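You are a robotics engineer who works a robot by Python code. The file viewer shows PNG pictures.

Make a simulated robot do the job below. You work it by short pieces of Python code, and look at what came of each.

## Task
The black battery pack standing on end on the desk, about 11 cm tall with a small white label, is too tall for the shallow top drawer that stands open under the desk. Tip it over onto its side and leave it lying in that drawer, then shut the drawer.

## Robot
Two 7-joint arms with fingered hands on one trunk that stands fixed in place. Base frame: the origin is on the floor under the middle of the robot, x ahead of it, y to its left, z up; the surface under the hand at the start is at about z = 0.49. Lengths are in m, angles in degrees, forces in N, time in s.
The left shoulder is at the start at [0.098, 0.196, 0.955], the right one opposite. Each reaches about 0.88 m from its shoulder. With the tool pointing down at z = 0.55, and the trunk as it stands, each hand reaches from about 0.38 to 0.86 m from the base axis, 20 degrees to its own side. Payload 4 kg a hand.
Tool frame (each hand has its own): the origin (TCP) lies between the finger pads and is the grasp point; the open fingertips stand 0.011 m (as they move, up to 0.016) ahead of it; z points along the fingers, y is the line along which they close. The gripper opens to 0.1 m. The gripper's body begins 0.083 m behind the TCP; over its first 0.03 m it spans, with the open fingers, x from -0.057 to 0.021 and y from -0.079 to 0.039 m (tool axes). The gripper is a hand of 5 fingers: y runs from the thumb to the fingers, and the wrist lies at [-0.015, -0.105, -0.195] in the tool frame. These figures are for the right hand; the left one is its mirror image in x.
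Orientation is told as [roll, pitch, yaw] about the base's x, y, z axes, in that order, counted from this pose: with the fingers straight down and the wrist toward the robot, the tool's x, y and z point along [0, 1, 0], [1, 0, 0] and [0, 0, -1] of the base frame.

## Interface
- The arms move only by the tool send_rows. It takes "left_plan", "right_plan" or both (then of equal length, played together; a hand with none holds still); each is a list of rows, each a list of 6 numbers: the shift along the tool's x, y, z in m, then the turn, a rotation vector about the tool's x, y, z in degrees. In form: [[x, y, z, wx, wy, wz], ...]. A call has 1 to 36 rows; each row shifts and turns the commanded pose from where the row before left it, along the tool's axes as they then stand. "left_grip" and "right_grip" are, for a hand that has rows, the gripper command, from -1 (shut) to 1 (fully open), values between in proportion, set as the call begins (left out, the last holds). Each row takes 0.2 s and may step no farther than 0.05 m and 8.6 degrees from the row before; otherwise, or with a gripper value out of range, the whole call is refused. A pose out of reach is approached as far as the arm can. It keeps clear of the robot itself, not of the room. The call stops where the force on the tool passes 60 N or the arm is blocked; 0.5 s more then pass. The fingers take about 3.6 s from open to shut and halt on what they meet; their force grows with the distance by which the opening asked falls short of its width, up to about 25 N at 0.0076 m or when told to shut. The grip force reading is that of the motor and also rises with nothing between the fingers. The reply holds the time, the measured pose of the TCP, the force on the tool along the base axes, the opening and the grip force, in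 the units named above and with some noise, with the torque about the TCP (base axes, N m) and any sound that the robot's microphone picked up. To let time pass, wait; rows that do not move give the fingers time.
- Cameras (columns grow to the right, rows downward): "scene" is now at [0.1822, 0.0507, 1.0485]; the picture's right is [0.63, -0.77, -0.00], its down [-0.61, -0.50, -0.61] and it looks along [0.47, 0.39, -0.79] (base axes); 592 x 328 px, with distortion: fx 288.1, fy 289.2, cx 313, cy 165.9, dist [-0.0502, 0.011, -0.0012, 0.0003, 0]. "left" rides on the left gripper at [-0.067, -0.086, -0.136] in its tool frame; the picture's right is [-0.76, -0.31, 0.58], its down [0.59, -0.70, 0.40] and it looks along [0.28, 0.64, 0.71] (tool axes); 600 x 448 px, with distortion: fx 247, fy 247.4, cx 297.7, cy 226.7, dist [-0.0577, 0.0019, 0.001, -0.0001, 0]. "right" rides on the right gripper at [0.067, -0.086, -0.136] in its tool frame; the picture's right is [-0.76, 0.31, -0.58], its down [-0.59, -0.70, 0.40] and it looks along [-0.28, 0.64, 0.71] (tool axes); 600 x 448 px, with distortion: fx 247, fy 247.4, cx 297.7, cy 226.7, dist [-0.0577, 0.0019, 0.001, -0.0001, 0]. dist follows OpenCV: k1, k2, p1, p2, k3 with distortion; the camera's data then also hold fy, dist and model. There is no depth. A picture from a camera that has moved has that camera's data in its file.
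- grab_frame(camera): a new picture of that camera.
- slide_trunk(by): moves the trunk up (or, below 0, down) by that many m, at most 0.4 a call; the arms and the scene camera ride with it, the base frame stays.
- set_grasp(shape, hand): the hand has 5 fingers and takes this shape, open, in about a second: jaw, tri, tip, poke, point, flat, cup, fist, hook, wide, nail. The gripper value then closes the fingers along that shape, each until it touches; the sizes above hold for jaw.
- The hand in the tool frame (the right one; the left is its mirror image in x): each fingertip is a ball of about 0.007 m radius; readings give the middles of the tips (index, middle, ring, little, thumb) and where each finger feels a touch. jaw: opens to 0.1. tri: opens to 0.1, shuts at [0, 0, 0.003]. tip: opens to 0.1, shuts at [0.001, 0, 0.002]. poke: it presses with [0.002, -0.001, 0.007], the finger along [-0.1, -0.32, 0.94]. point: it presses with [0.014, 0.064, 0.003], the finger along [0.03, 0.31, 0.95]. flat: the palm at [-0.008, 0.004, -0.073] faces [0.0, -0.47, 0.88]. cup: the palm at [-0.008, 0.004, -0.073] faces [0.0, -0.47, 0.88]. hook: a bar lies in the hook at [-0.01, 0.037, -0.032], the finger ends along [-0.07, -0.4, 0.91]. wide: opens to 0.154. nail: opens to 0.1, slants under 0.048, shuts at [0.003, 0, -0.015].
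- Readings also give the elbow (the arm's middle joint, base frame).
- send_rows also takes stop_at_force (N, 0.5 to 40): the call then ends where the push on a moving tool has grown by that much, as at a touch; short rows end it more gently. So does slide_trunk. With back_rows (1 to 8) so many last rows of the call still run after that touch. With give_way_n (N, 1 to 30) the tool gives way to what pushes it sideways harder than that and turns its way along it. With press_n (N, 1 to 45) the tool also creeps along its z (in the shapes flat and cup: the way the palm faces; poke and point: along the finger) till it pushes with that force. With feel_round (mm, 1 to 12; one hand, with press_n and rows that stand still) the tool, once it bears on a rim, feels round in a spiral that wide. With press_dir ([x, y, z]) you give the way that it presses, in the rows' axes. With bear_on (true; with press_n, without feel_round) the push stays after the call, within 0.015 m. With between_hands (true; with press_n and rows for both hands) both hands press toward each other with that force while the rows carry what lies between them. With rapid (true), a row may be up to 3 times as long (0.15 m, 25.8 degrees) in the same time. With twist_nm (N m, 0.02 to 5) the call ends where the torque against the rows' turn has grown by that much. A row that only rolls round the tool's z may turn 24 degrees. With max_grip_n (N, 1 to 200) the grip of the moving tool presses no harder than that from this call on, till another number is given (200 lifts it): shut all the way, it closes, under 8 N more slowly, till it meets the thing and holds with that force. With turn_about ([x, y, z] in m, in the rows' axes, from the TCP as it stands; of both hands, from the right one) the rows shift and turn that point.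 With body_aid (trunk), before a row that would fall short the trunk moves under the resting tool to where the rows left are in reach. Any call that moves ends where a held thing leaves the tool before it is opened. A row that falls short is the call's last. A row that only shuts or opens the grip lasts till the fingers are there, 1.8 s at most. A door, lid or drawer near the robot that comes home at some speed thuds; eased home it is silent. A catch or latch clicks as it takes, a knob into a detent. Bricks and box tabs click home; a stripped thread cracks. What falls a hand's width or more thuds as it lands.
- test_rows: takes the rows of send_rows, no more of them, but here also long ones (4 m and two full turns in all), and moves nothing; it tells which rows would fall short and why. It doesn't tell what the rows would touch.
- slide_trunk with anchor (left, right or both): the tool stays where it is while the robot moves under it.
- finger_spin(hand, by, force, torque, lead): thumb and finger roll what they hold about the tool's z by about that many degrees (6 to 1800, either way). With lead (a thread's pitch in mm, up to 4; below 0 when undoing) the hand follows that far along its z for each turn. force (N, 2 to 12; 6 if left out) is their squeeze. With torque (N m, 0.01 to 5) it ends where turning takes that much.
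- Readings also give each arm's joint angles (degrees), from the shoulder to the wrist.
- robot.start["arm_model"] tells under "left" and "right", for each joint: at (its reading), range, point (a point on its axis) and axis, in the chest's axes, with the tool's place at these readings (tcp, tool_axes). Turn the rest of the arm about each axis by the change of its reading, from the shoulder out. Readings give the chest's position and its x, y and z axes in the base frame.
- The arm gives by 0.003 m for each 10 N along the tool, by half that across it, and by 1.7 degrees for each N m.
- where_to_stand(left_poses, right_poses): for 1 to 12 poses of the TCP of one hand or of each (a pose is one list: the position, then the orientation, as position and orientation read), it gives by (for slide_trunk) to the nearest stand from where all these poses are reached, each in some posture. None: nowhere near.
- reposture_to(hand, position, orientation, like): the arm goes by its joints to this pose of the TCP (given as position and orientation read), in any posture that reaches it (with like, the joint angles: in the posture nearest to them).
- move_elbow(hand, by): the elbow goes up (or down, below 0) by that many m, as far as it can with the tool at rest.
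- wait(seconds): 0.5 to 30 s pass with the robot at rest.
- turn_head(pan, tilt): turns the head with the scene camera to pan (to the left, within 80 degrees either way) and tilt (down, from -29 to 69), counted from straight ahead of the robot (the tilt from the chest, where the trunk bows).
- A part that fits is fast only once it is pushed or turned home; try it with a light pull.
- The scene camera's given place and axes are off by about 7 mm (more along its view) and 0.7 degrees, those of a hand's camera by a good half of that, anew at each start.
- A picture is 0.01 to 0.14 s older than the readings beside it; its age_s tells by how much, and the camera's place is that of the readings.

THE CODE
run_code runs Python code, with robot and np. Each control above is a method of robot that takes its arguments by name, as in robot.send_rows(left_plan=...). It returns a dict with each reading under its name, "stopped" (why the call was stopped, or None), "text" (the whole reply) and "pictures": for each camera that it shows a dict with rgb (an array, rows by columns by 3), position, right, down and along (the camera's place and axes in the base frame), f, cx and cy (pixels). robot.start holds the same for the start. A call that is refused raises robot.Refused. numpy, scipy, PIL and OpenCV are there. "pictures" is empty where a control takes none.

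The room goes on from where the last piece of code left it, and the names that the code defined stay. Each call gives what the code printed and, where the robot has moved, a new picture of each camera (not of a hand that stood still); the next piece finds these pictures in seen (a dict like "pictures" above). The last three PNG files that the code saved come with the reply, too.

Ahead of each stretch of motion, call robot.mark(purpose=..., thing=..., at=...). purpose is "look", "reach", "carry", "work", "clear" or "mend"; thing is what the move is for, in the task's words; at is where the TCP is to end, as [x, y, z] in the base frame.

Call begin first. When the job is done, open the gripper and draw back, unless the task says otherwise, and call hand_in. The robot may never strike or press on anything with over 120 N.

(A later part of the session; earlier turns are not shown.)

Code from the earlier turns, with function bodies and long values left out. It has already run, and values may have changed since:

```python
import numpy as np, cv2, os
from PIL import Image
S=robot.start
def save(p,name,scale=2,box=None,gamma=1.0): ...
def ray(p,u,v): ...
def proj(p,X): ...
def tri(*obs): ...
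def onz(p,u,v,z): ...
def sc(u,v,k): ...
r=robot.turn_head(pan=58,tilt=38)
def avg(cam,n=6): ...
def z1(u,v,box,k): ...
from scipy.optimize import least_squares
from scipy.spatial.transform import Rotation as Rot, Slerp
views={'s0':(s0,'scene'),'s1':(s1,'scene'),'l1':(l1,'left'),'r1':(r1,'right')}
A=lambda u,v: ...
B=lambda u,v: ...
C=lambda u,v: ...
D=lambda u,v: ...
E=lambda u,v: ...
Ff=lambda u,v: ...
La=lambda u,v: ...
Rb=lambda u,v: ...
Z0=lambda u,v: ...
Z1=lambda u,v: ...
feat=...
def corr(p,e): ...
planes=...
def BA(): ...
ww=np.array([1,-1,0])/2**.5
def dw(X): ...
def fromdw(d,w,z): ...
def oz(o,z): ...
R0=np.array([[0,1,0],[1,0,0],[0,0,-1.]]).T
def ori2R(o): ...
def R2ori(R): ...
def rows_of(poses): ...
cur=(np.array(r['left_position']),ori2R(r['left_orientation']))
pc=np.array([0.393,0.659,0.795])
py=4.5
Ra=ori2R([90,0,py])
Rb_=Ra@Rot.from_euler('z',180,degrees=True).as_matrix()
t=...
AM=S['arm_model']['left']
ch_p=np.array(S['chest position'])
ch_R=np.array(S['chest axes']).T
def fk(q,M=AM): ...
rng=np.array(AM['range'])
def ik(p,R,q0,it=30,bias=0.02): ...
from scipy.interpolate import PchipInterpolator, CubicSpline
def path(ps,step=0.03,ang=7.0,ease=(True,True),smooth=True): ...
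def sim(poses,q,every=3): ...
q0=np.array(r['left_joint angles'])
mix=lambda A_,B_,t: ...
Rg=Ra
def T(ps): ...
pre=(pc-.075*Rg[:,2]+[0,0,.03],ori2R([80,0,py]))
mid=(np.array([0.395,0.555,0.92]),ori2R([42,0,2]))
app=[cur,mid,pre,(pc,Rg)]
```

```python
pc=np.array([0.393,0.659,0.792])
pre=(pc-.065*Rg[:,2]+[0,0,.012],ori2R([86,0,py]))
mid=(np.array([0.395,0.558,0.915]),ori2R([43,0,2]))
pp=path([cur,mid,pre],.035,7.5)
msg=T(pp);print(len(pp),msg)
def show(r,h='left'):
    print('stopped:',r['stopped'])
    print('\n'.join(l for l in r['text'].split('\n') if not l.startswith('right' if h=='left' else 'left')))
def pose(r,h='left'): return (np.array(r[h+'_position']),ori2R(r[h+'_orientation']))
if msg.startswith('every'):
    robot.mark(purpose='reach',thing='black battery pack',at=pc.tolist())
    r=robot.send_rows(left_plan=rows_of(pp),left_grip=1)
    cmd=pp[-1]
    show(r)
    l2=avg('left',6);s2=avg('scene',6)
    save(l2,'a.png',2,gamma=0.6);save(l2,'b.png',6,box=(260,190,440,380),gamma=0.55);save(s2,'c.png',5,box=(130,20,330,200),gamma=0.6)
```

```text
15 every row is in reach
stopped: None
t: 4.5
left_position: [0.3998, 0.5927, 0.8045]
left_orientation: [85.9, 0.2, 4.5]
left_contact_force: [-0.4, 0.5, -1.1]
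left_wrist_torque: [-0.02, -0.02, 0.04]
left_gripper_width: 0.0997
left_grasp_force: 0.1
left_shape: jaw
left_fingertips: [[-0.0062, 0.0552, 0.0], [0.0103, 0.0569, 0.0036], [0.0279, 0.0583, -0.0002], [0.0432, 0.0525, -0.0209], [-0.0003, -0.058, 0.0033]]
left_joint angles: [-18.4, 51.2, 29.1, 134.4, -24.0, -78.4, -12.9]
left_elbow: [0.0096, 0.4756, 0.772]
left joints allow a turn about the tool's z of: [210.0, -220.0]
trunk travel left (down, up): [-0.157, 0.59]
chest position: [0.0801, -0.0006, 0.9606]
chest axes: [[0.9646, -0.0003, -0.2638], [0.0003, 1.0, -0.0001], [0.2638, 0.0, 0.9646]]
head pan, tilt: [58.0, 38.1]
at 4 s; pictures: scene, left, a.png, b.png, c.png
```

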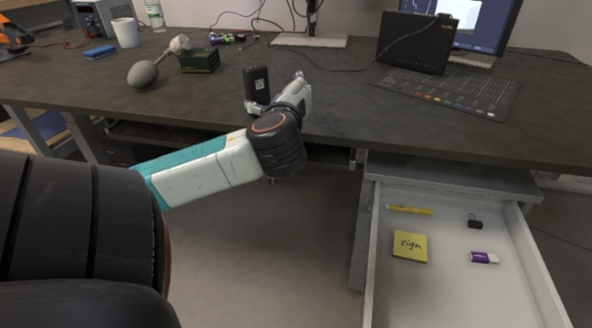

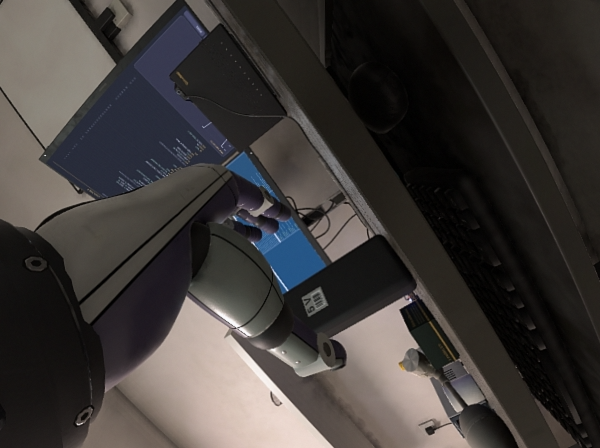

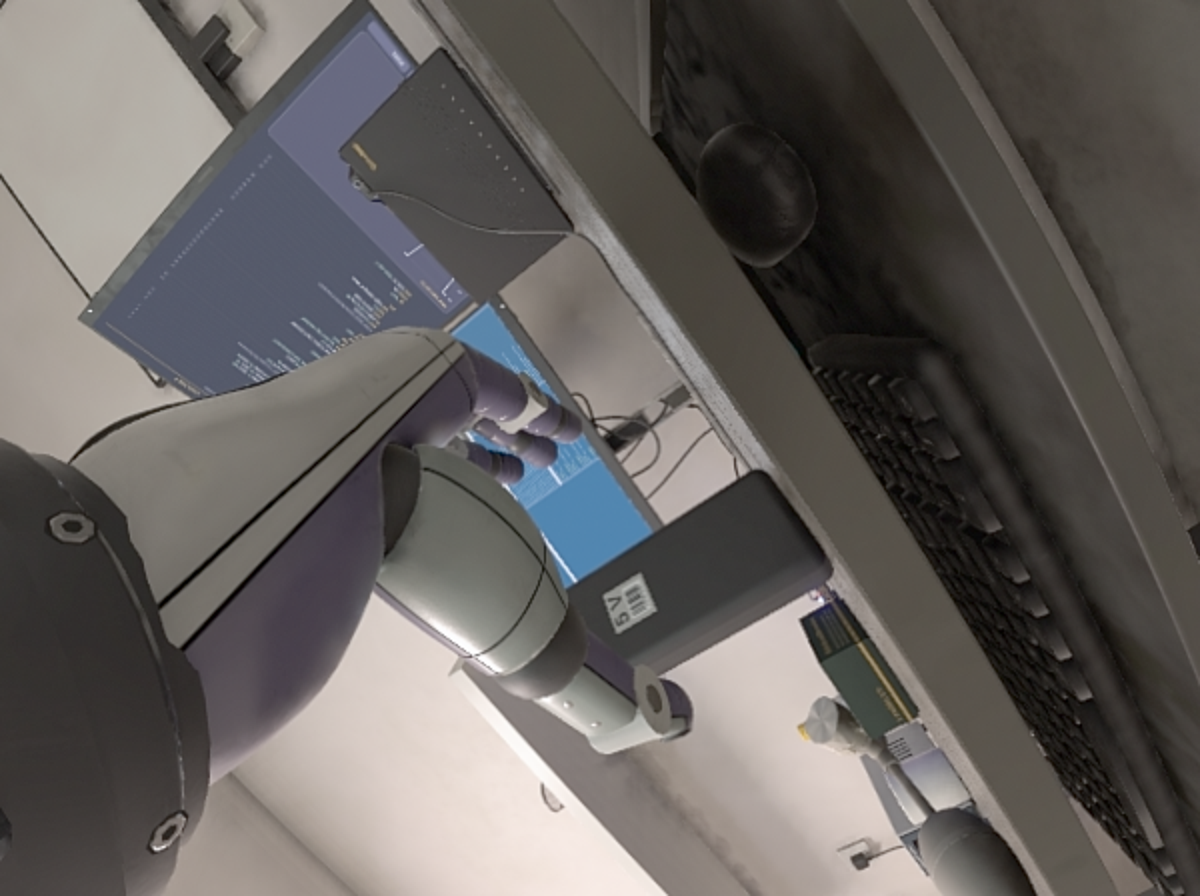

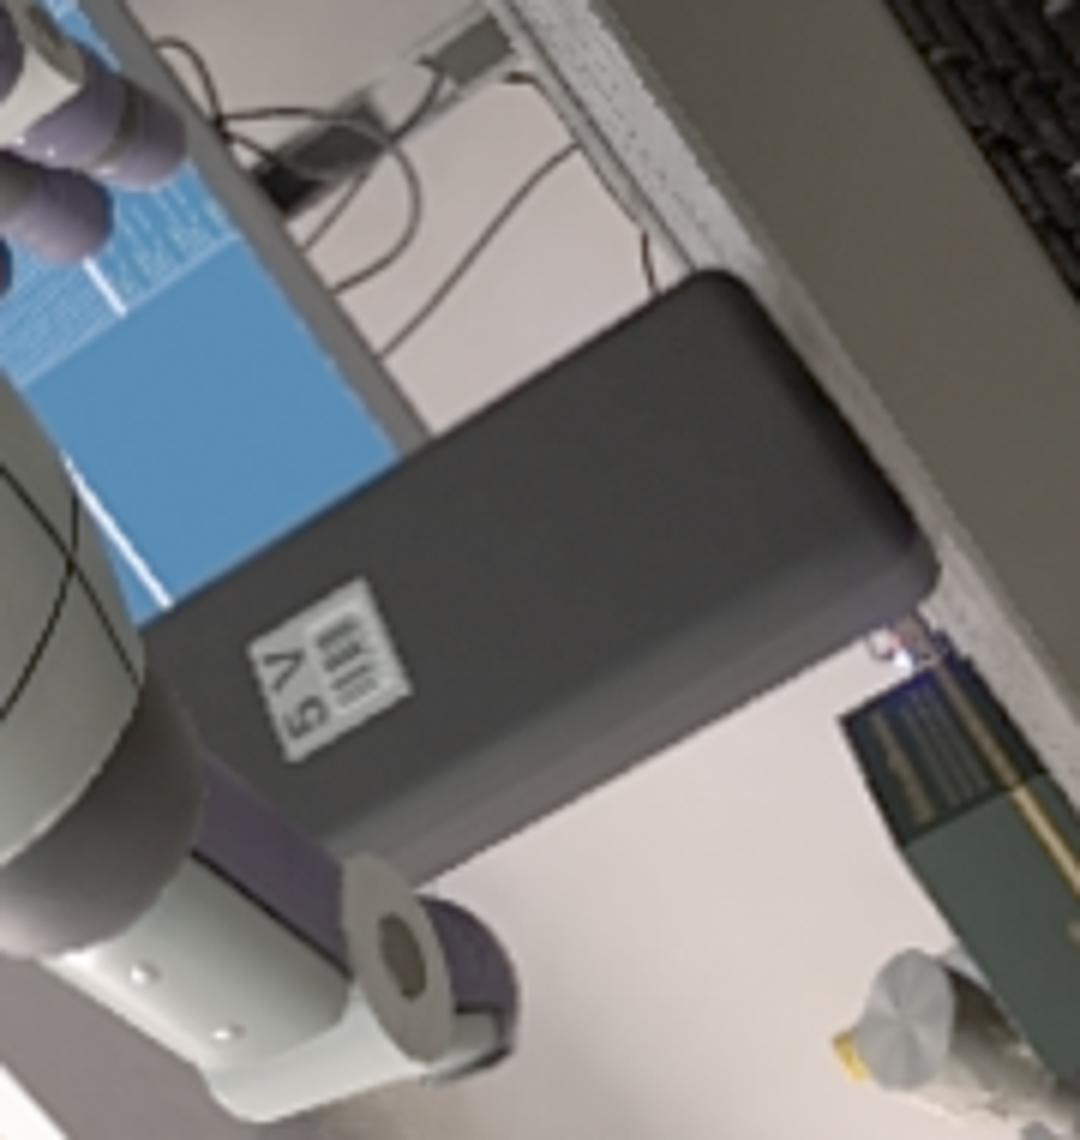

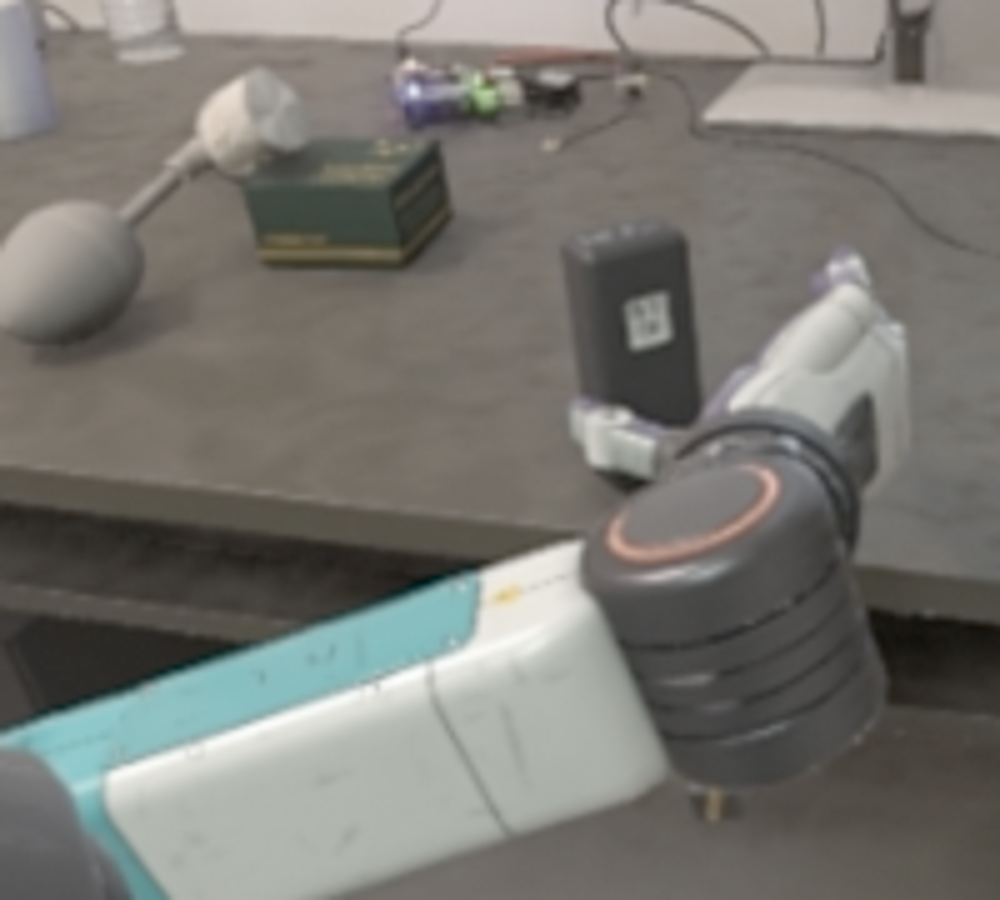

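```python
views['l2']=(l2,'left')
G=lambda u,v:('l2',*z1(u,v,(260,190),6))
feat['lab1']+=[G(414,692)];feat['lab2']+=[G(361,575)]
feat['lab3']=[Z1(523,279),G(245,642)];feat['lab4']=[Z1(417,296),G(291,763)]
feat['box1']+=[G(903,848)];feat['box2']+=[G(838,718)];feat['led']+=[G(903,660)]
for k in ('h1b','h2b'): feat.pop(k)
planes[3]=['h1','h2']
err,X=BA()
V={k:corr(p,err[c]) for k,(p,c) in views.items()}
sil=[G(*a) for a in [(170,608),(400,457),(550,360),(660,292),(712,268),(770,325),(840,415),(900,497),(939,570),(870,635),(700,730),(560,807),(440,877)]]
sil+=[Z1(*a) for a in [(270,200),(300,440),(335,660),(410,760),(510,730),(590,703),(616,660),(596,420),(572,180),(320,133),(400,112),(480,97)]]
sil+=[Z0(*a) for a in [(150,20),(270,260),(385,475),(497,560),(610,510),(690,470),(720,400),(640,210),(560,20)]]
sil+=[('l1',*z1(u,v,(260,320),10)) for u,v in [(205,440),(235,515),(260,558),(350,558)]]
def sdist(o,d,x):
    c=np.array([x[0],x[1],x[2]+x[6]/2]);Rz=Rot.from_euler('z',x[3]).as_matrix();h=np.array(x[4:7])/2-x[7]
    t=(c-o)@d+np.linspace(-.08,.08,641)
    q=np.abs((o+t[:,None]*d-c)@Rz)-h
    return (np.linalg.norm(np.maximum(q,0),axis=1)+np.minimum(q.max(1),0)).min()-x[7]
rs=[ray(V[a],u,v) for a,u,v in sil]
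def f(x):
    n=Rot.from_euler('z',x[3]).as_matrix()[:,1]
    return np.r_[[sdist(o,d,x) for o,d in rs],[.5*((X['lab%d'%i]-[x[0],x[1],0])@n+x[5]/2) for i in (1,2,3,4)]]*1000
s=least_squares(f,[.393,.659,.739,.08,.047,.028,.11,.006],x_scale=[.01]*3+[.1]+[.01]*4,diff_step=1e-3)
print(s.x.round(4),np.degrees(s.x[3]),s.fun.round(1));PK=s.x
P,Rr=pose(r)
print([(np.array(proj(V['l2'],P+Rr@t)[0])-[260,190]+.5)*6 for t in r['left_fingertips']])
print([(np.array(proj(corr(s2,err['scene']),P+Rr@t)[0])-[130,20]+.5)*5 for t in r['left_fingertips']])
```

```text
scene [ 1.1  8.2 10. ] [-0.06  0.45  0.26]
left [ 0.7  0.5 -3.6] [ 0.17  0.11 -0.21]
right [ 1.3 -1.6 -3. ] [-0.42 -0.11 -0.12]
white [0.8495 0.3615 0.7413] [3.9 1.2 2.2] 0.08
yellow [0.8069 0.4835 0.7413] [3.8 1.4 2.2] 0.17
redsq [0.7904 0.5325 0.7412] [3.7 1.6 2.2] 0.11
blue [0.8244 0.435  0.7411] [3.8 1.3 2.2] 0.1
matc [0.8379 0.3229 0.7407] [4.  1.4 2.3] 0.79
matc2 [1.1255 0.4233 0.7411] [6.1 1.8 2.3] 0.62
nBL [0.5909 0.3606 0.4979] [3.1 1.3 2.9] 0.54
nBR [0.6425 0.3042 0.4978] [3.3 1.2 2.9] 0.46
nFR [0.5858 0.2536 0.4979] [3.  1.2 2.9] 0.33
nFL [0.5343 0.3096 0.4982] [2.9 1.2 2.9] 0.48
penring [0.6847 0.3761 0.4982] [3.6 1.3 3. ] 0.2
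redlab [0.5324 0.031  0.4974] [2.8 1.7 3.4] 0.47
blklab [0.4162 0.1493 0.4972] [2.4 1.3 3.3] 0.35
erlab [0.698  0.1962 0.4998] [3.6 1.3 3.2] 0.13
plug [0.5383 1.1601 0.7434] [4.  7.4 3.4] 0.24
led [0.4748 1.2833 0.7667] [3.1 5.1 1.7] 0.26
box1 [0.3705 0.9722 0.791 ] [2.2 2.5 1.3] 0.67
box2 [0.4248 1.0439 0.7926] [2.5 3.1 1.3] 0.19
h1 [0.345  0.0397 0.5171] [2.  1.6 4. ] 0.35
h2 [ 0.4359 -0.0509  0.5171] [2.4 2.  3.9] 0.06
lab1 [0.3822 0.6346 0.8073] [2.  2.3 1.3] 0.11
lab2 [0.4012 0.6363 0.8078] [2.2 2.3 1.3] 0.55
cabR [0.8825 0.1857 0.5954] [4.9 1.5 3.3] 0.07
cabL [0.5852 0.4835 0.5953] [3.8 2.8 3.4] 0.24
lab3 [0.402  0.6371 0.8285] [2.2 2.2 1.3] 0.02
lab4 [0.3834 0.6382 0.8292] [2.  2.2 1.3] 0.49
[0.3907 0.6522 0.7412 0.0596 0.0476 0.0314 0.1105 0.0045] 3.417367465736478 [-0.3  0.4  0.5  0.2 -0.3 -0.5  0.1  0.3  0.   0.2  0.  -0.1  0.4 -0.5  0.4  0.   0.2 -0.3 -0.6 -0.5  0.  -0.2 -0.2  0.3 -0.2 -0.4  0.1 -0.5  0.3  0.2  0.4 -0.1  0.1  0.3  0.6 -0.3 -0.1  0.3 -0.7
 -0.4  0.   1.1]
[array([145.20781181, 150.00377235]), array([ 73.50956209, 220.96324279]), array([-31.56182362, 273.76587548]), array([-204.73053567,  310.99451254]), array([438.42522905, 998.61862167])]
[array([825.9026353, 365.0699905]), array([821.65629098, 324.80824578]), array([826.27877834, 285.33891108]), array([840.22056587, 262.47879062]), array([583.29289162, 420.14367687])]
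at 4 s; pictures: none, as the robot has not moved
```

```python
py=3.8;Rg=ori2R([90,0,py])
pcen=np.array([PK[0],PK[1],PK[2]+PK[6]/2])
pg=pcen-.005*Rg[:,2]-[0,0,.005]
pp=path([cmd,(pg,Rg)],.018,4)
robot.mark(purpose='reach',thing='black battery pack',at=pg.tolist())
r=robot.send_rows(left_plan=rows_of(pp),left_grip=0.5);cmd=pp[-1]
show(r)
if r['stopped'] is None:
    r=robot.send_rows(left_plan=[[0]*6],left_grip=-1,max_grip_n=18)
    show(r)
l3=avg('left',4);s3=avg('scene',4)
save(l3,'a.png',2,gamma=0.6);save(s3,'c.png',5,box=(130,20,330,200),gamma=0.6)
```

```text
stopped: None
t: 6.7
left_position: [0.3915, 0.6471, 0.7923]
left_orientation: [90.1, 0.3, 3.6]
left_contact_force: [0.8, -0.4, 0.2]
left_wrist_torque: [0.03, 0.04, 0.0]
left_gripper_width: 0.0716
left_grasp_force: 0.0
left_shape: jaw
left_fingertips: [[-0.0057, 0.0441, 0.0025], [0.0105, 0.0448, 0.0038], [0.0268, 0.0456, 0.001], [0.0433, 0.0454, -0.0158], [-0.0008, -0.0449, 0.0029]]
left_joint angles: [-24.2, 49.1, 35.0, 126.5, -27.5, -65.6, -9.8]
left_elbow: [-0.0164, 0.4682, 0.7744]
left joints allow a turn about the tool's z of: [230.0, -210.0]
trunk travel left (down, up): [-0.157, 0.59]
chest position: [0.0804, -0.0006, 0.9602]
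chest axes: [[0.9644, -0.0005, -0.2643], [0.0005, 1.0, -0.0001], [0.2643, 0.0, 0.9644]]
head pan, tilt: [58.0, 38.1]
stopped: None
t: 8.8
left_position: [0.3924, 0.6463, 0.7938]
left_orientation: [90.1, 0.3, 3.7]
left_contact_force: [-0.2, 0.7, 0.6]
left_mean force: [-0.07, 0.04, -0.25]
left_wrist_torque: [0.03, 0.07, 0.03]
left_gripper_width: 0.0404
left_grasp_force: 17.7
left_shape: jaw
left_fingertips: [[-0.0061, 0.0263, 0.0039], [0.0108, 0.026, 0.0037], [0.0287, 0.0259, 0.0005], [0.043, 0.0239, -0.0112], [-0.0009, -0.0335, 0.0029]]
left_touch: [[-0.0062, 0.021, 0.0039], [0.0108, 0.0207, 0.0035], [0.0282, 0.0215, 0.0006], [0.043, 0.0201, -0.0077], [-0.001, -0.0288, 0.003]]
left_joint angles: [-24.2, 49.2, 35.0, 126.6, -27.4, -65.7, -9.9]
left_elbow: [-0.0165, 0.4675, 0.7747]
left joints allow a turn about the tool's z of: [230.0, -210.0]
trunk travel left (down, up): [-0.157, 0.59]
chest position: [0.0803, -0.0006, 0.9602]
chest axes: [[0.9645, -0.0001, -0.2642], [0.0, 1.0, -0.0001], [0.2642, 0.0001, 0.9645]]
head pan, tilt: [58.0, 38.1]
at 9 s; pictures: scene, left, a.png, c.png
```

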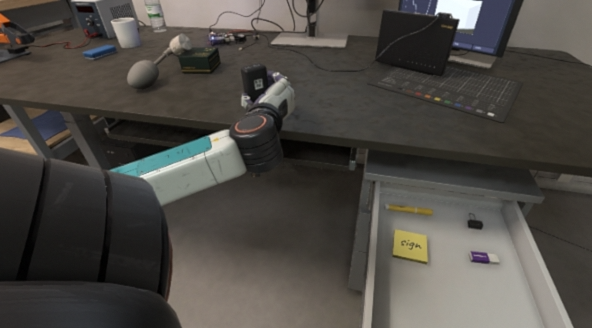

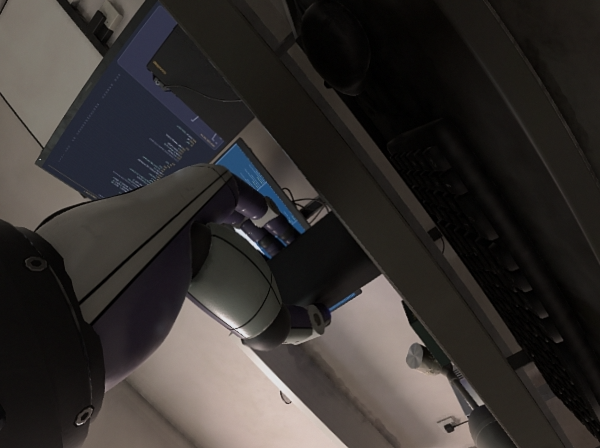

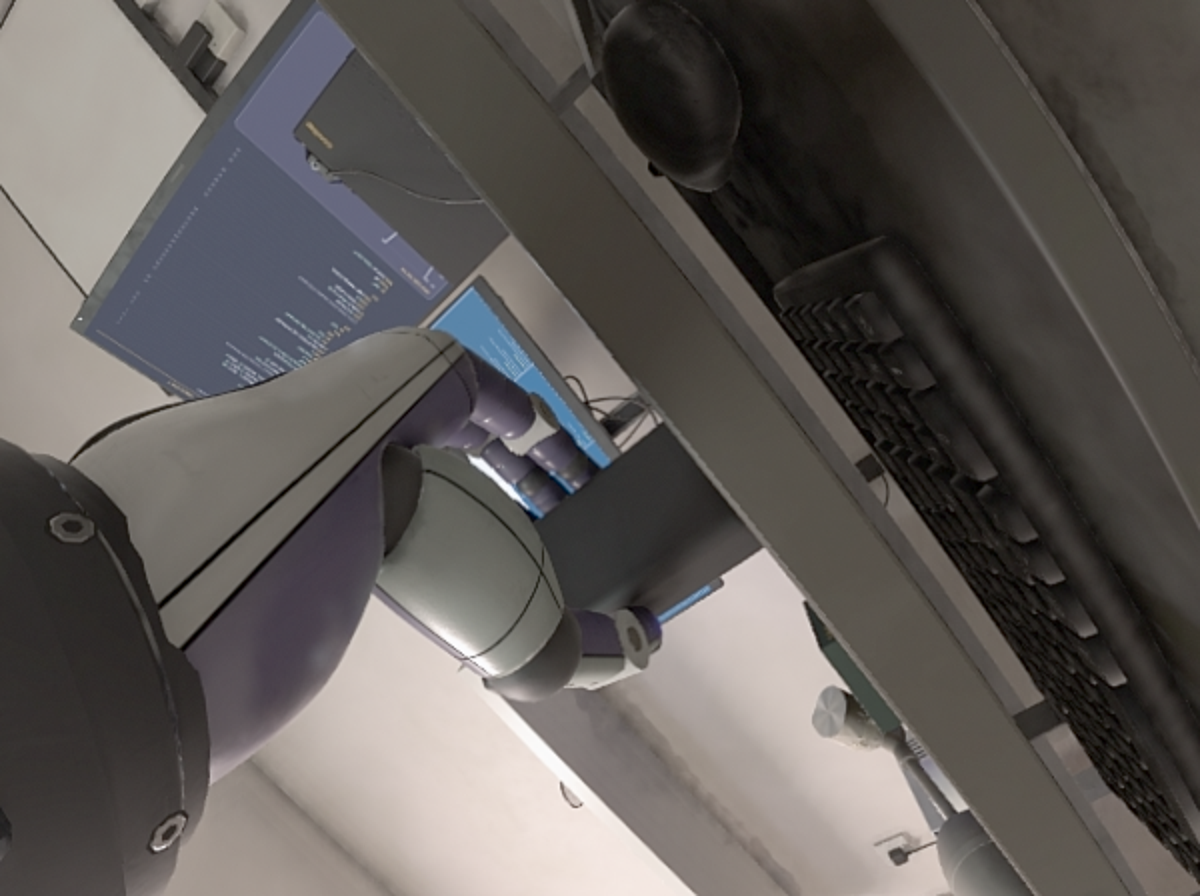

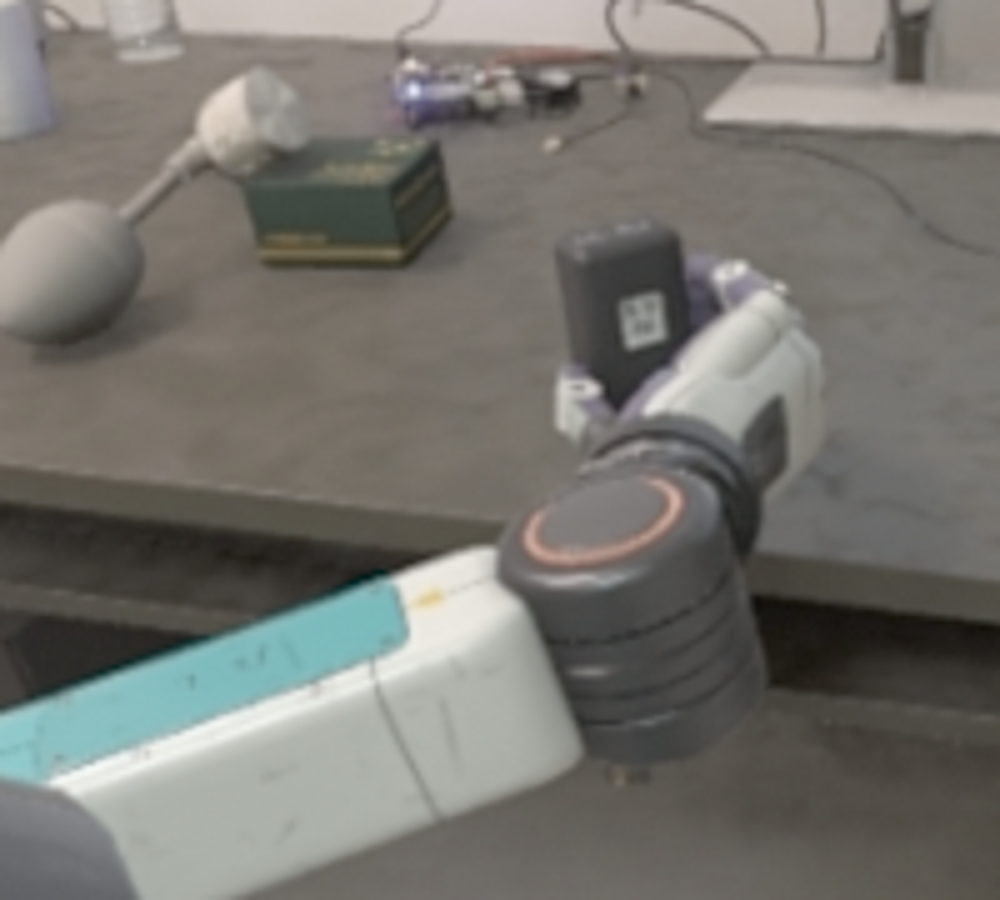

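```python
import time,re
def tilt(psi,tau): return Rot.from_rotvec(ww*np.radians(tau)).as_matrix()@ori2R([0,0,psi])
print(tilt(45,30)[:,2])
def short(m): return m.replace('left hand would fall short: ','').replace('(1 is at the shoulder)','').replace('; with body_aid the robot looks for a place from which the rows are in reach','')
def carry(yaw,pl,h=.16):
    Rp=ori2R([0,0,yaw])
    return [cmd,(cmd[0]+[0.003,-0.008,.045],cmd[1]),(fromdw(.65,0.05,.86),mix(cmd[1],Rp,.5)),(pl+[0,0,h],Rp),(pl,Rp)]
t0=time.time()
for yaw in (-45,45):
    pl=fromdw(.5,.28,.51);Rp=ori2R([0,0,yaw])
    car=path(carry(yaw,pl),.06,14,(False,False))
    print('place',yaw,len(car)-1,T(car))
    for psi,tau in [(45,0),(45,20),(30,15),(20,20),(0,30),(-20,40),(-45,45)]:
        Rq=tilt(psi,tau);w=.28
        ps=car+[(pl+[0,0,.09],Rp),(fromdw(.37,w,.63),mix(Rp,Rq,.6)),(fromdw(.25,w,.59),Rq),(fromdw(.24,w,.51),Rq),(fromdw(.4,w,.51),Rq),(fromdw(.55,w,.51),Rq),(fromdw(.72,w,.51),Rq)]
        print('  ',psi,tau,short(T(ps)))
print(time.time()-t0)
```

```text
[ 0.35355339  0.35355339 -0.8660254 ]
place -45 14 every row is in reach
   45 0 row 17, 18 (row 17: the arm would meet the robot's body; short by 0.031 m and 9.0 degrees; another posture of the arm reaches the last pose)
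   45 20 row 17 (row 17: the arm would meet the robot's body; short by 0.007 m and 2.0 degrees; another posture of the arm reaches the last pose)
   30 15 every row is in reach
   20 20 every row is in reach
   0 30 every row is in reach
   -20 40 every row is in reach
   -45 45 every row is in reach
place 45 14 every row is in reach
   45 0 row 17, 18 (row 17: the arm would meet the robot's body; short by 0.111 m and 0.0 degrees; another posture of the arm reaches the last pose)
   45 20 row 17 (row 17: the arm would meet the robot's body; short by 0.023 m and 1.0 degrees; another posture of the arm reaches the last pose)
   30 15 every row is in reach
   20 20 every row is in reach
   0 30 every row is in reach
   -20 40 every row is in reach
   -45 45 every row is in reach
16.71505379676819
at 9 s; pictures: scene
```

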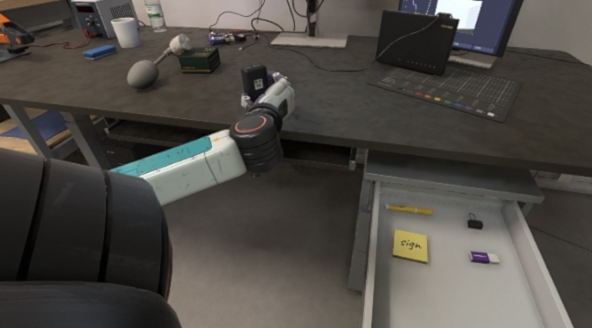

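```python
import itertools
packpts=np.array(list(itertools.product([-.055,0,.06],[-.03,.022],[-.012,.022])))
handpts=np.array(list(itertools.product([-.024,.058],[-.05,.045],[-.12,-.06,.0])))
boxes={'desk':([.682,-1,.712],[1.4,.8,.742]),'tray':([.70,-.8,.62],[1.1,.04,.715]),'lwall':([.33,.10,.47],[.8,.118,.552]),'rwall':([.33,.445,.47],[.8,.46,.552]),'front':([.31,.07,.46],[.345,.495,.575]),'cab':([.755,.07,0],[1.3,.495,.597])}
def bd(p,b):
    q=np.maximum(np.array(b[0])-p,p-np.array(b[1]));return np.linalg.norm(np.maximum(q,0))+min(q.max(),0)
RP,RR=pose(r,'right');rpts=[RP+RR@t for t in r['right_fingertips']+[[.067,-.086,-.136],[0,-.04,-.06]]]
def clear(poses,q,pts):
    m={}
    def up(k,v): m[k]=min(m.get(k,9),round(float(v),3))
    for p,R in poses:
        q,e=ik(p,R,q);J=fk(q)[2]
        for k,b in boxes.items():
            for t in pts: up('hand-'+k,bd(dw(p+R@t),b))
            up('cam-'+k,bd(dw(p+R@[-.067,-.086,-.136]),b)-.025)
            for a in np.linspace(0,1,7): up('arm-'+k,bd(dw(J[3]*a+J[5]*(1-a)),b)-.06)
        for t in rpts: up('wrist-right',np.linalg.norm(J[5]-t)-.07)
    return {k:v for k,v in m.items() if v<.09}
pl=fromdw(.505,.27,.511);Rp=ori2R([0,0,45])
wp=[cmd,(cmd[0]+[0.004,-0.008,.04],cmd[1]),(fromdw(.635,0.04,.83),mix(cmd[1],Rp,.45)),(fromdw(.535,.21,.69),mix(cmd[1],Rp,.88)),(pl+[0,0,.07],Rp),(pl+[0,0,.028],Rp)]
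pp=path(wp,.032,6.5)
print(len(pp),T(pp))
q=sim(pp,np.array(r['left_joint angles']),2)
print(clear(pp[4:],np.array(r['left_joint angles']),np.r_[packpts,handpts]))
```

```text
25 every row is in reach
0 [0.391 0.647 0.791] [-23.  48.  35. 126. -28. -65. -11.] 0.0 elb [ 0.31 -0.34  0.77] wr [ 0.53 -0.1   0.81]
2 [0.393 0.643 0.823] [-21.  48.  38. 129. -23. -67. -17.] 0.0 elb [ 0.32 -0.33  0.77] wr [ 0.53 -0.1   0.84]
4 [0.416 0.59  0.831] [ -7.  51.  27. 134. -21. -83. -17.] 0.0 elb [ 0.37 -0.3   0.76] wr [ 0.51 -0.04  0.86]
6 [0.438 0.531 0.831] [  13.   50.   10.  136.  -20. -101.  -15.] 0.0 elb [ 0.41 -0.24  0.74] wr [0.49 0.02 0.89]
8 [0.46  0.472 0.831] [  32.   41.   -1.  135.  -25. -114.  -16.] 0.0 elb [ 0.44 -0.15  0.71] wr [0.48 0.08 0.93]
10 [0.48  0.412 0.829] [  42.   17.   -0.  133.  -42. -115.  -27.] 0.0 elb [ 0.4  -0.02  0.68] wr [0.46 0.13 0.95]
12 [0.495 0.355 0.808] [  45.    3.   -0.  130.  -50. -115.  -23.] 0.0 elb [0.36 0.06 0.67] wr [0.45 0.16 0.96]
14 [0.507 0.305 0.77 ] [  42.   -7.    0.  128.  -54. -112.  -13.] 0.0 elb [0.31 0.09 0.66] wr [0.44 0.19 0.94]
16 [0.518 0.261 0.726] [  38.  -14.    0.  126.  -53. -108.   -1.] 0.0 elb [0.26 0.1  0.66] wr [0.43 0.21 0.91]
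18 [0.53  0.221 0.679] [  32.  -17.   -1.  123.  -50. -103.   12.] 0.0 elb [0.22 0.09 0.65] wr [0.41 0.23 0.87]
20 [0.542 0.183 0.63 ] [ 28. -19.  -2. 118. -46. -97.  25.] 0.0 elb [0.2  0.08 0.64] wr [0.4  0.25 0.82]
22 [0.548 0.166 0.571] [ 23. -16.  -4. 112. -42. -91.  36.] 0.0 elb [0.19 0.05 0.63] wr [0.4  0.26 0.77]
24 [0.548 0.166 0.539] [ 21. -13.  -6. 108. -39. -88.  41.] 0.0 elb [0.2  0.03 0.63] wr [0.4  0.26 0.73]
{'hand-desk': 0.029, 'hand-tray': 0.058, 'arm-lwall': 0.055, 'arm-front': 0.03, 'wrist-right': 0.072}
at 9 s; pictures: scene
```

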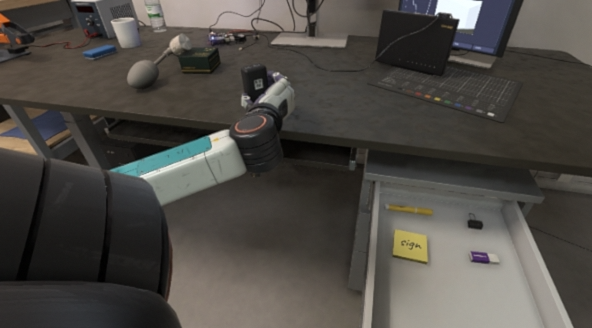

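```python
wp=[cmd,(cmd[0]+[0.004,-0.008,.048],cmd[1]),(fromdw(.63,0.04,.838),mix(cmd[1],Rp,.45)),(fromdw(.535,.21,.695),mix(cmd[1],Rp,.88)),(pl+[0,0,.08],Rp),(pl+[0,0,.04],Rp)]
pp=path(wp,.032,6.5);msg=T(pp);print(len(pp),msg)
if msg.startswith('every'):
    robot.mark(purpose='carry',thing='black battery pack',at=pl.tolist())
    robot.turn_head(pan=27,tilt=53)
    r=robot.send_rows(left_plan=rows_of(pp));cmd=pp[-1]
    show(r)
    l4=avg('left',5);s4=avg('scene',5)
    save(l4,'a.png',2,gamma=0.6);save(s4,'c.png',2.5,gamma=0.6)
```

```text
25 every row is in reach
stopped: None
t: 15.4
left_position: [0.5463, 0.1653, 0.5516]
left_orientation: [0.0, 0.1, 44.9]
left_contact_force: [-0.2, 0.6, -1.5]
left_wrist_torque: [-0.01, -0.01, -0.01]
left_gripper_width: 0.0392
left_grasp_force: 18.2
left_shape: jaw
left_fingertips: [[-0.0061, 0.0263, 0.0039], [0.0108, 0.026, 0.0037], [0.0271, 0.0265, -0.0005], [0.0424, 0.0259, -0.0113], [-0.0007, -0.0335, 0.0034]]
left_touch: [[-0.0065, 0.0227, 0.0046], [0.0117, 0.0217, 0.0034], [0.0266, 0.0206, -0.0004], [0.042, 0.0209, -0.0085], [-0.0003, -0.0285, 0.0036]]
left_joint angles: [25.0, 1.1, -17.1, 109.8, -28.6, -98.8, 52.7]
left_elbow: [0.1842, 0.1927, 0.6224]
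left joints allow a turn about the tool's z of: [270.0, -60.0]
trunk travel left (down, up): [-0.157, 0.59]
chest position: [0.0804, -0.0006, 0.9606]
chest axes: [[0.9645, 0.0, -0.2639], [0.0, 1.0, -0.0001], [0.2639, 0.0001, 0.9645]]
head pan, tilt: [27.0, 53.0]
at 15 s; pictures: scene, left, a.png, c.png
```

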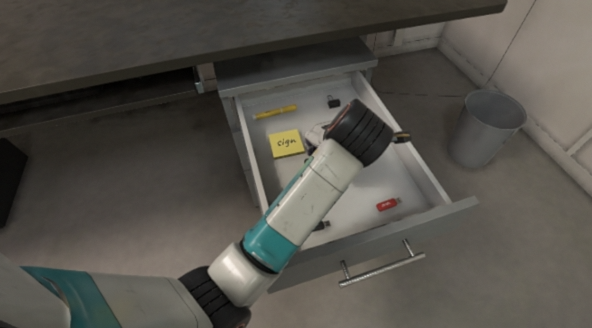

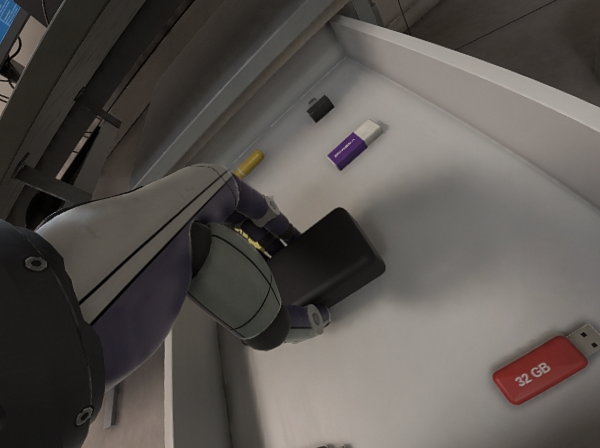

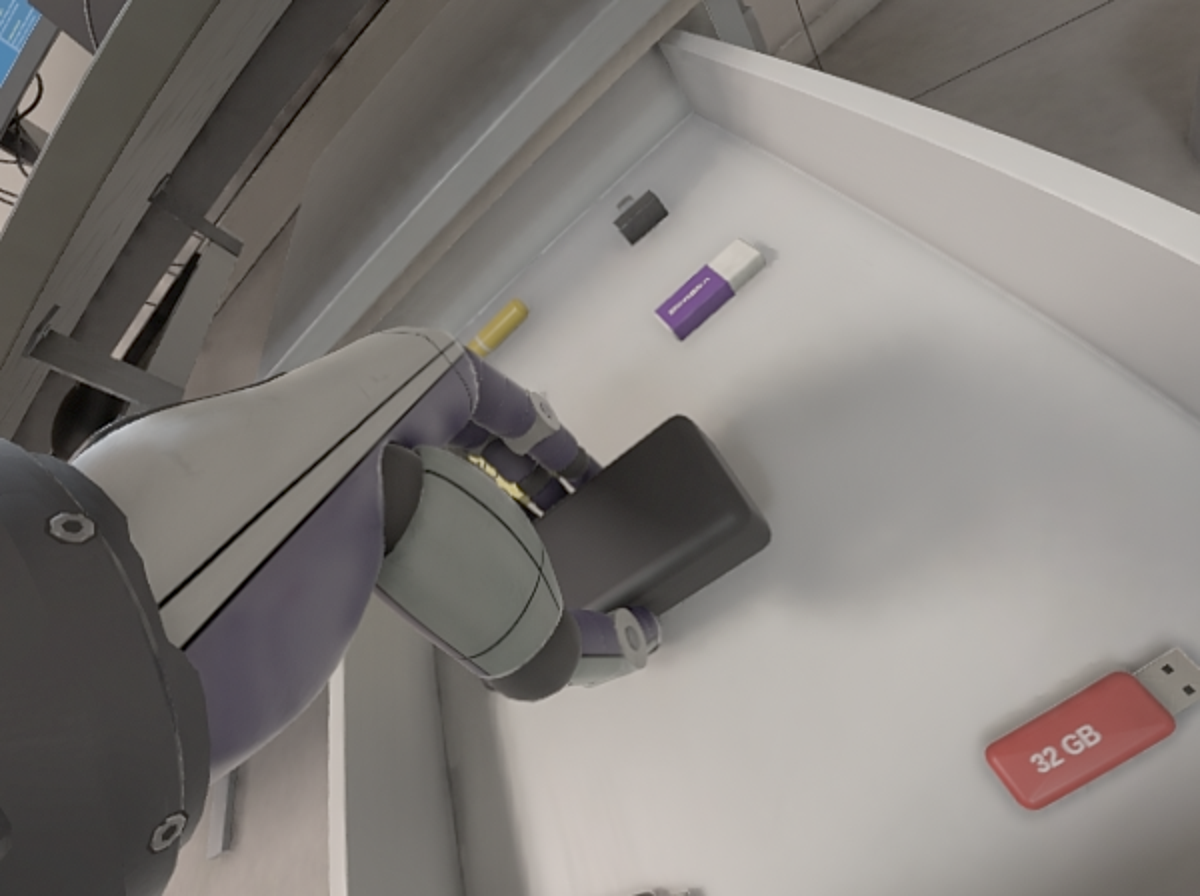

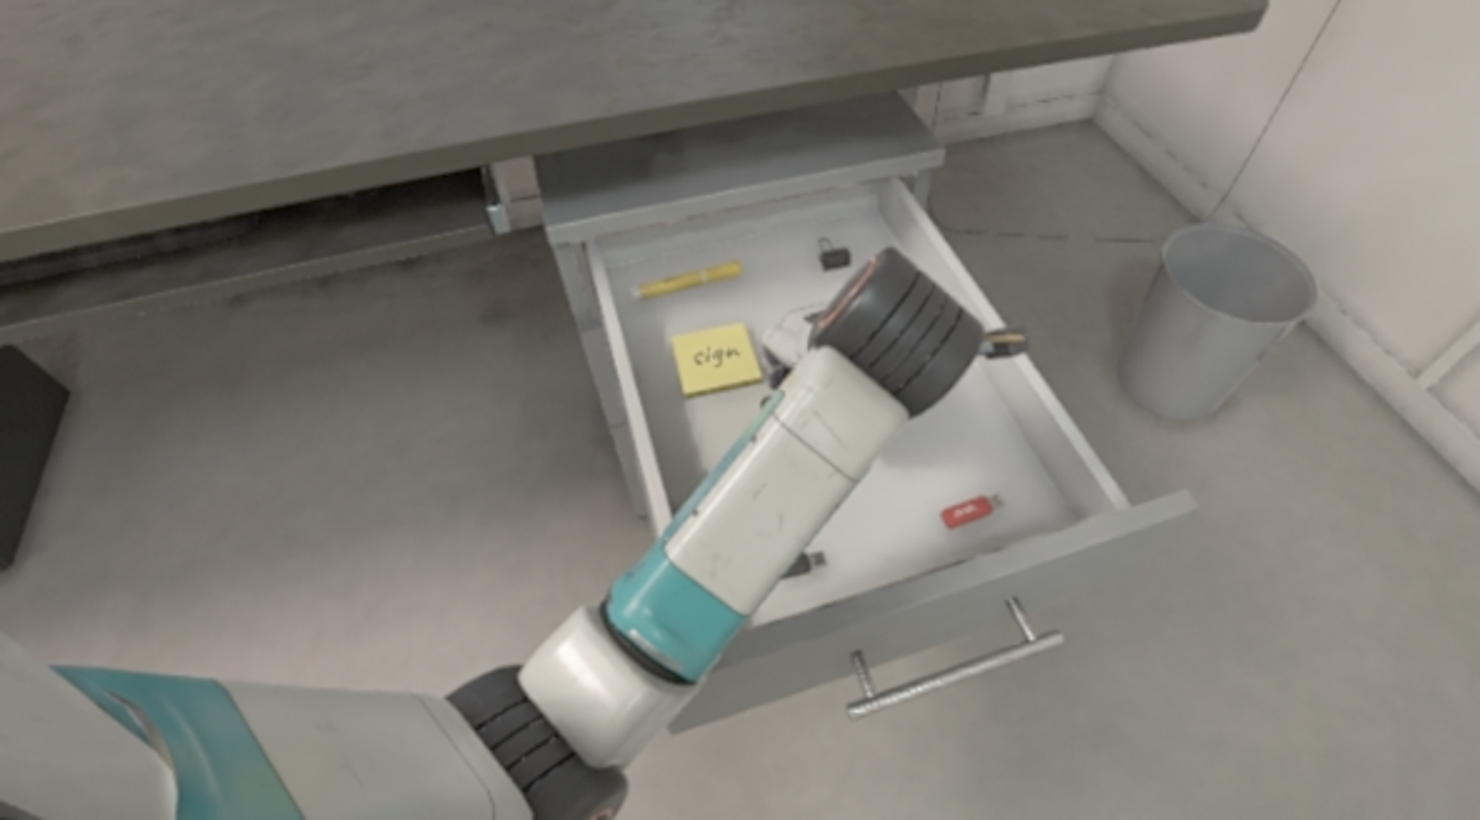

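```python
views['l4']=(l4,'left');views['s4']=(s4,'scene')
H=lambda u,v:('l4',*sc(u,v,2));I4=lambda u,v:('s4',*sc(u,v,2.5))
feat['redlab']+=[H(1066,749),I4(965,510)];feat['erlab']+=[H(689,294)];feat['penring']+=[H(478,348),I4(704,278)]
feat['nBL']+=[I4(672,336)];feat['nBR']+=[I4(744,323)];feat['cabR']+=[I4(944,150)];feat['h1']+=[I4(871,703)];feat['h2']+=[I4(1031,646)]
err,X=BA();V={k:corr(p,err[c]) for k,(p,c) in views.items()}
P,Rr=pose(r)
k=5;box=(250,190,410,350)
im=(255*(l4['rgb'][box[1]:box[3],box[0]:box[2]]/255)**.5).astype(np.uint8);im=cv2.resize(im,None,fx=k,fy=k,interpolation=cv2.INTER_CUBIC)
c=np.array([.0035,-.004,.006]);h=np.array([.0552,.0238,.0155])-.0045
sph=np.random.randn(400,3);sph/=np.linalg.norm(sph,axis=1)[:,None]
pts=np.concatenate([c+h*np.array(s_)+.0045*sph for s_ in itertools.product([-1,1],repeat=3)])
uv=(proj(V['l4'],P+pts@Rr.T)-box[:2]+.5)*k
cv2.polylines(im,[cv2.convexHull(uv.astype(np.int32))],True,(255,0,0),1)
Image.fromarray(im).save('a.png')
print('floor corner',dw(tri((V['l4'],*sc(692,112,2)),(V['s0'],*A(695,283)[1:]))[0]))
for n in ('h1','h2','cabR','cabL','redlab'):print(n,dw(X[n]))
```

```text
scene [-1.5  8.  10.7] [-0.03  0.42  0.19]
left [ 1.5  3.8 -3.9] [ 0.25  0.07 -0.24]
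right [-1.  -0.5 -4.1] [-0.34 -0.23 -0.16]
white [0.8442 0.3628 0.7431] [1.6 1.1 2. ] 0.09
yellow [0.8018 0.4841 0.7431] [1.6 1.2 2. ] 0.14
redsq [0.7853 0.5329 0.743 ] [1.6 1.3 2. ] 0.14
blue [0.8192 0.436  0.743 ] [1.6 1.2 2. ] 0.09
matc [0.8328 0.3244 0.7425] [2.  1.3 2.1] 0.78
matc2 [1.1185 0.4247 0.7431] [3.6 1.8 2.1] 0.67
nBL [0.5877 0.3619 0.5006] [1.5 1.  2.1] 0.68
nBR [0.6389 0.3057 0.5003] [1.5 0.9 2.1] 0.3
nFR [0.5824 0.2554 0.5004] [1.4 0.9 2.1] 0.31
nFL [0.5311 0.3111 0.5007] [1.4 0.9 2.1] 0.46
penring [0.6768 0.3753 0.5048] [2.1 1.6 2.6] 2.71
redlab [0.5305 0.0334 0.4995] [1.4 0.8 2.6] 0.61
blklab [0.4139 0.1516 0.4993] [1.3 0.9 2.5] 0.42
erlab [0.6947 0.1983 0.5025] [1.5 0.9 2.1] 0.64
plug [0.5341 1.1551 0.7456] [3.6 7.3 3.3] 0.53
led [0.4718 1.2797 0.7676] [2.5 5.5 1.4] 0.55
box1 [0.368  0.9702 0.7918] [1.4 2.6 0.9] 0.25
box2 [0.422  1.0415 0.7934] [1.8 3.2 0.9] 0.49
h1 [0.3432 0.0427 0.5184] [1.2 0.9 3.2] 0.7
h2 [ 0.4338 -0.0477  0.5183] [1.5 1.1 3.3] 1.0
lab1 [0.3793 0.6348 0.808 ] [1.7 2.4 1. ] 0.18
lab2 [0.3982 0.6365 0.8085] [1.9 2.4 1. ] 0.47
cabR [0.8775 0.1883 0.5976] [3.  1.1 2.8] 0.25
cabL [0.5814 0.4841 0.5976] [2.5 2.5 3. ] 0.26
lab3 [0.399  0.6375 0.8292] [1.8 2.2 1.1] 0.03
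lab4 [0.3805 0.6385 0.8298] [1.6 2.2 1.1] 0.56
floor corner [0.7992 0.4415 0.4962]
h1 [0.2729 0.2125 0.5184]
h2 [0.273  0.3404 0.5183]
cabR [0.7536 0.4874 0.5976]
cabL [0.7534 0.0688 0.5976]
redlab [0.3987 0.3515 0.4995]
at 15 s; pictures: a.png
```

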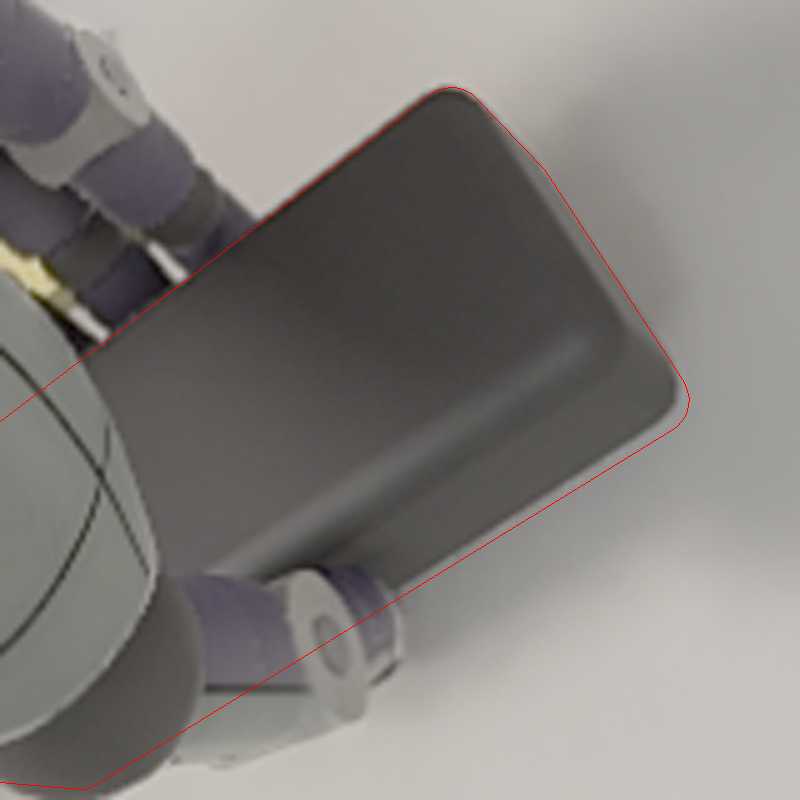

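```python
rows=[[0,0,.005,0,0,0]]*6+[[0,0,.003,0,0,0]]+[[0,0,.002,0,0,0]]*8
robot.mark(purpose='carry',thing='black battery pack',at=pl.tolist())
r=robot.send_rows(left_plan=rows,stop_at_force=3)
show(r)
```

```text
stopped: stopped in row 13 (left hand): the force on the tool changed by as much as was asked; the commanded pose now lies on the row's line, as far along as the tool got
t: 18.5
left_position: [0.5483, 0.1656, 0.5126]
left_orientation: [0.1, 0.1, 44.9]
left_contact_force: [-0.8, 0.8, -0.4]
left_wrist_torque: [0.11, -0.02, 0.0]
left_gripper_width: 0.0389
left_grasp_force: 17.9
left_shape: jaw
left_fingertips: [[-0.0061, 0.0263, 0.0039], [0.01, 0.0253, 0.0037], [0.0271, 0.0265, -0.0005], [0.0428, 0.0239, -0.0112], [-0.001, -0.0327, 0.0031]]
left_touch: [[-0.0054, 0.0218, 0.0044], [0.0101, 0.0213, 0.0039], [0.0274, 0.0212, 0.0], [0.0438, 0.021, -0.0077], [-0.0017, -0.0288, 0.0031]]
left_joint angles: [27.4, 12.5, -27.8, 105.0, -18.6, -97.8, 67.8]
left_elbow: [0.1982, 0.2587, 0.6305]
left joints allow a turn about the tool's z of: [260.0, -70.0]
trunk travel left (down, up): [-0.157, 0.589]
chest position: [0.0803, -0.0007, 0.9605]
chest axes: [[0.9645, 0.0, -0.2639], [0.0, 1.0, 0.0], [0.2639, 0.0, 0.9645]]
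head pan, tilt: [27.0, 53.0]
stopped in row 13 (left hand): the force on the tool changed by as much as was asked; the commanded pose now lies on the row's line, as far along as the tool got
at 18 s; pictures: scene, left
```

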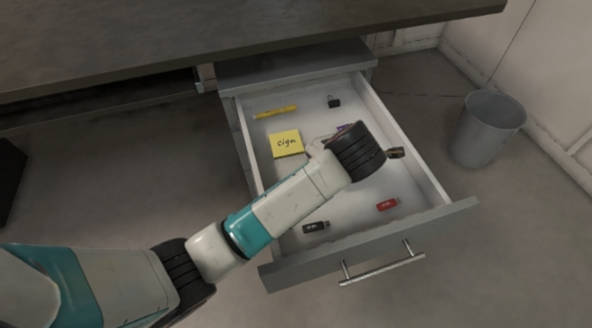

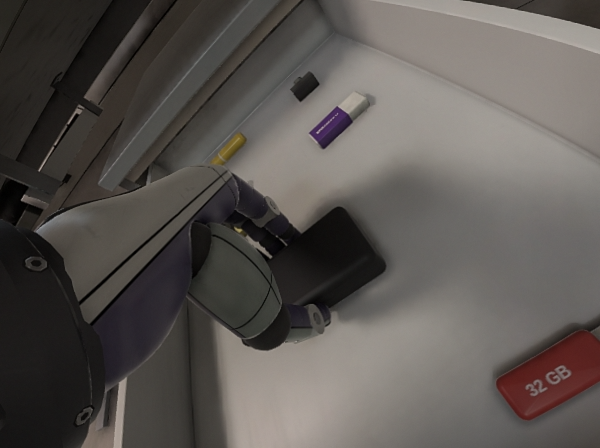

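```python
cmd=(np.array([pl[0],pl[1],r['left_position'][2]]),Rp)
up=(fromdw(.485,.272,.60),Rp)
pp=path([cmd,(cmd[0]+[0,0,.045],Rp),up],.025,6)
msg=T(pp);print(msg)
if msg.startswith('every'):
    robot.mark(purpose='clear',thing='black battery pack',at=up[0].tolist())
    r=robot.send_rows(left_plan=[[0]*6],left_grip=0.5)
    print(r['left_gripper_width'],r['left_grasp_force'],r.get('left_touch'),r['stopped'])
    if r['left_gripper_width']>.062:
        r=robot.send_rows(left_plan=rows_of(pp));cmd=pp[-1]
    show(r)
    l5=avg('left',4);s5=avg('scene',4);r5=avg('right',4)
    save(l5,'a.png',2,gamma=0.6);save(r5,'b.png',2,gamma=0.6)
```

```text
every row is in reach
0.0747 0.0 None None
stopped: None
t: 21.7
left_position: [0.5354, 0.1506, 0.598]
left_orientation: [0.0, 0.1, 44.9]
left_contact_force: [-1.2, -0.9, 0.3]
left_wrist_torque: [0.03, -0.01, 0.02]
left_gripper_width: 0.0748
left_grasp_force: 0.0
left_shape: jaw
left_fingertips: [[-0.0063, 0.0446, 0.0023], [0.0105, 0.0436, 0.004], [0.0288, 0.0453, 0.0001], [0.0424, 0.0447, -0.0162], [0.0, -0.0457, 0.0032]]
left_joint angles: [32.3, 11.0, -28.3, 115.9, -18.9, -112.7, 62.4]
left_elbow: [0.2246, 0.2489, 0.6393]
left joints allow a turn about the tool's z of: [280.0, -40.0]
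trunk travel left (down, up): [-0.157, 0.589]
chest position: [0.0803, -0.0007, 0.9607]
chest axes: [[0.9646, 0.0, -0.2637], [0.0, 1.0, 0.0], [0.2637, 0.0, 0.9646]]
head pan, tilt: [27.0, 53.0]
at 22 s; pictures: scene, left, a.png, b.png
```

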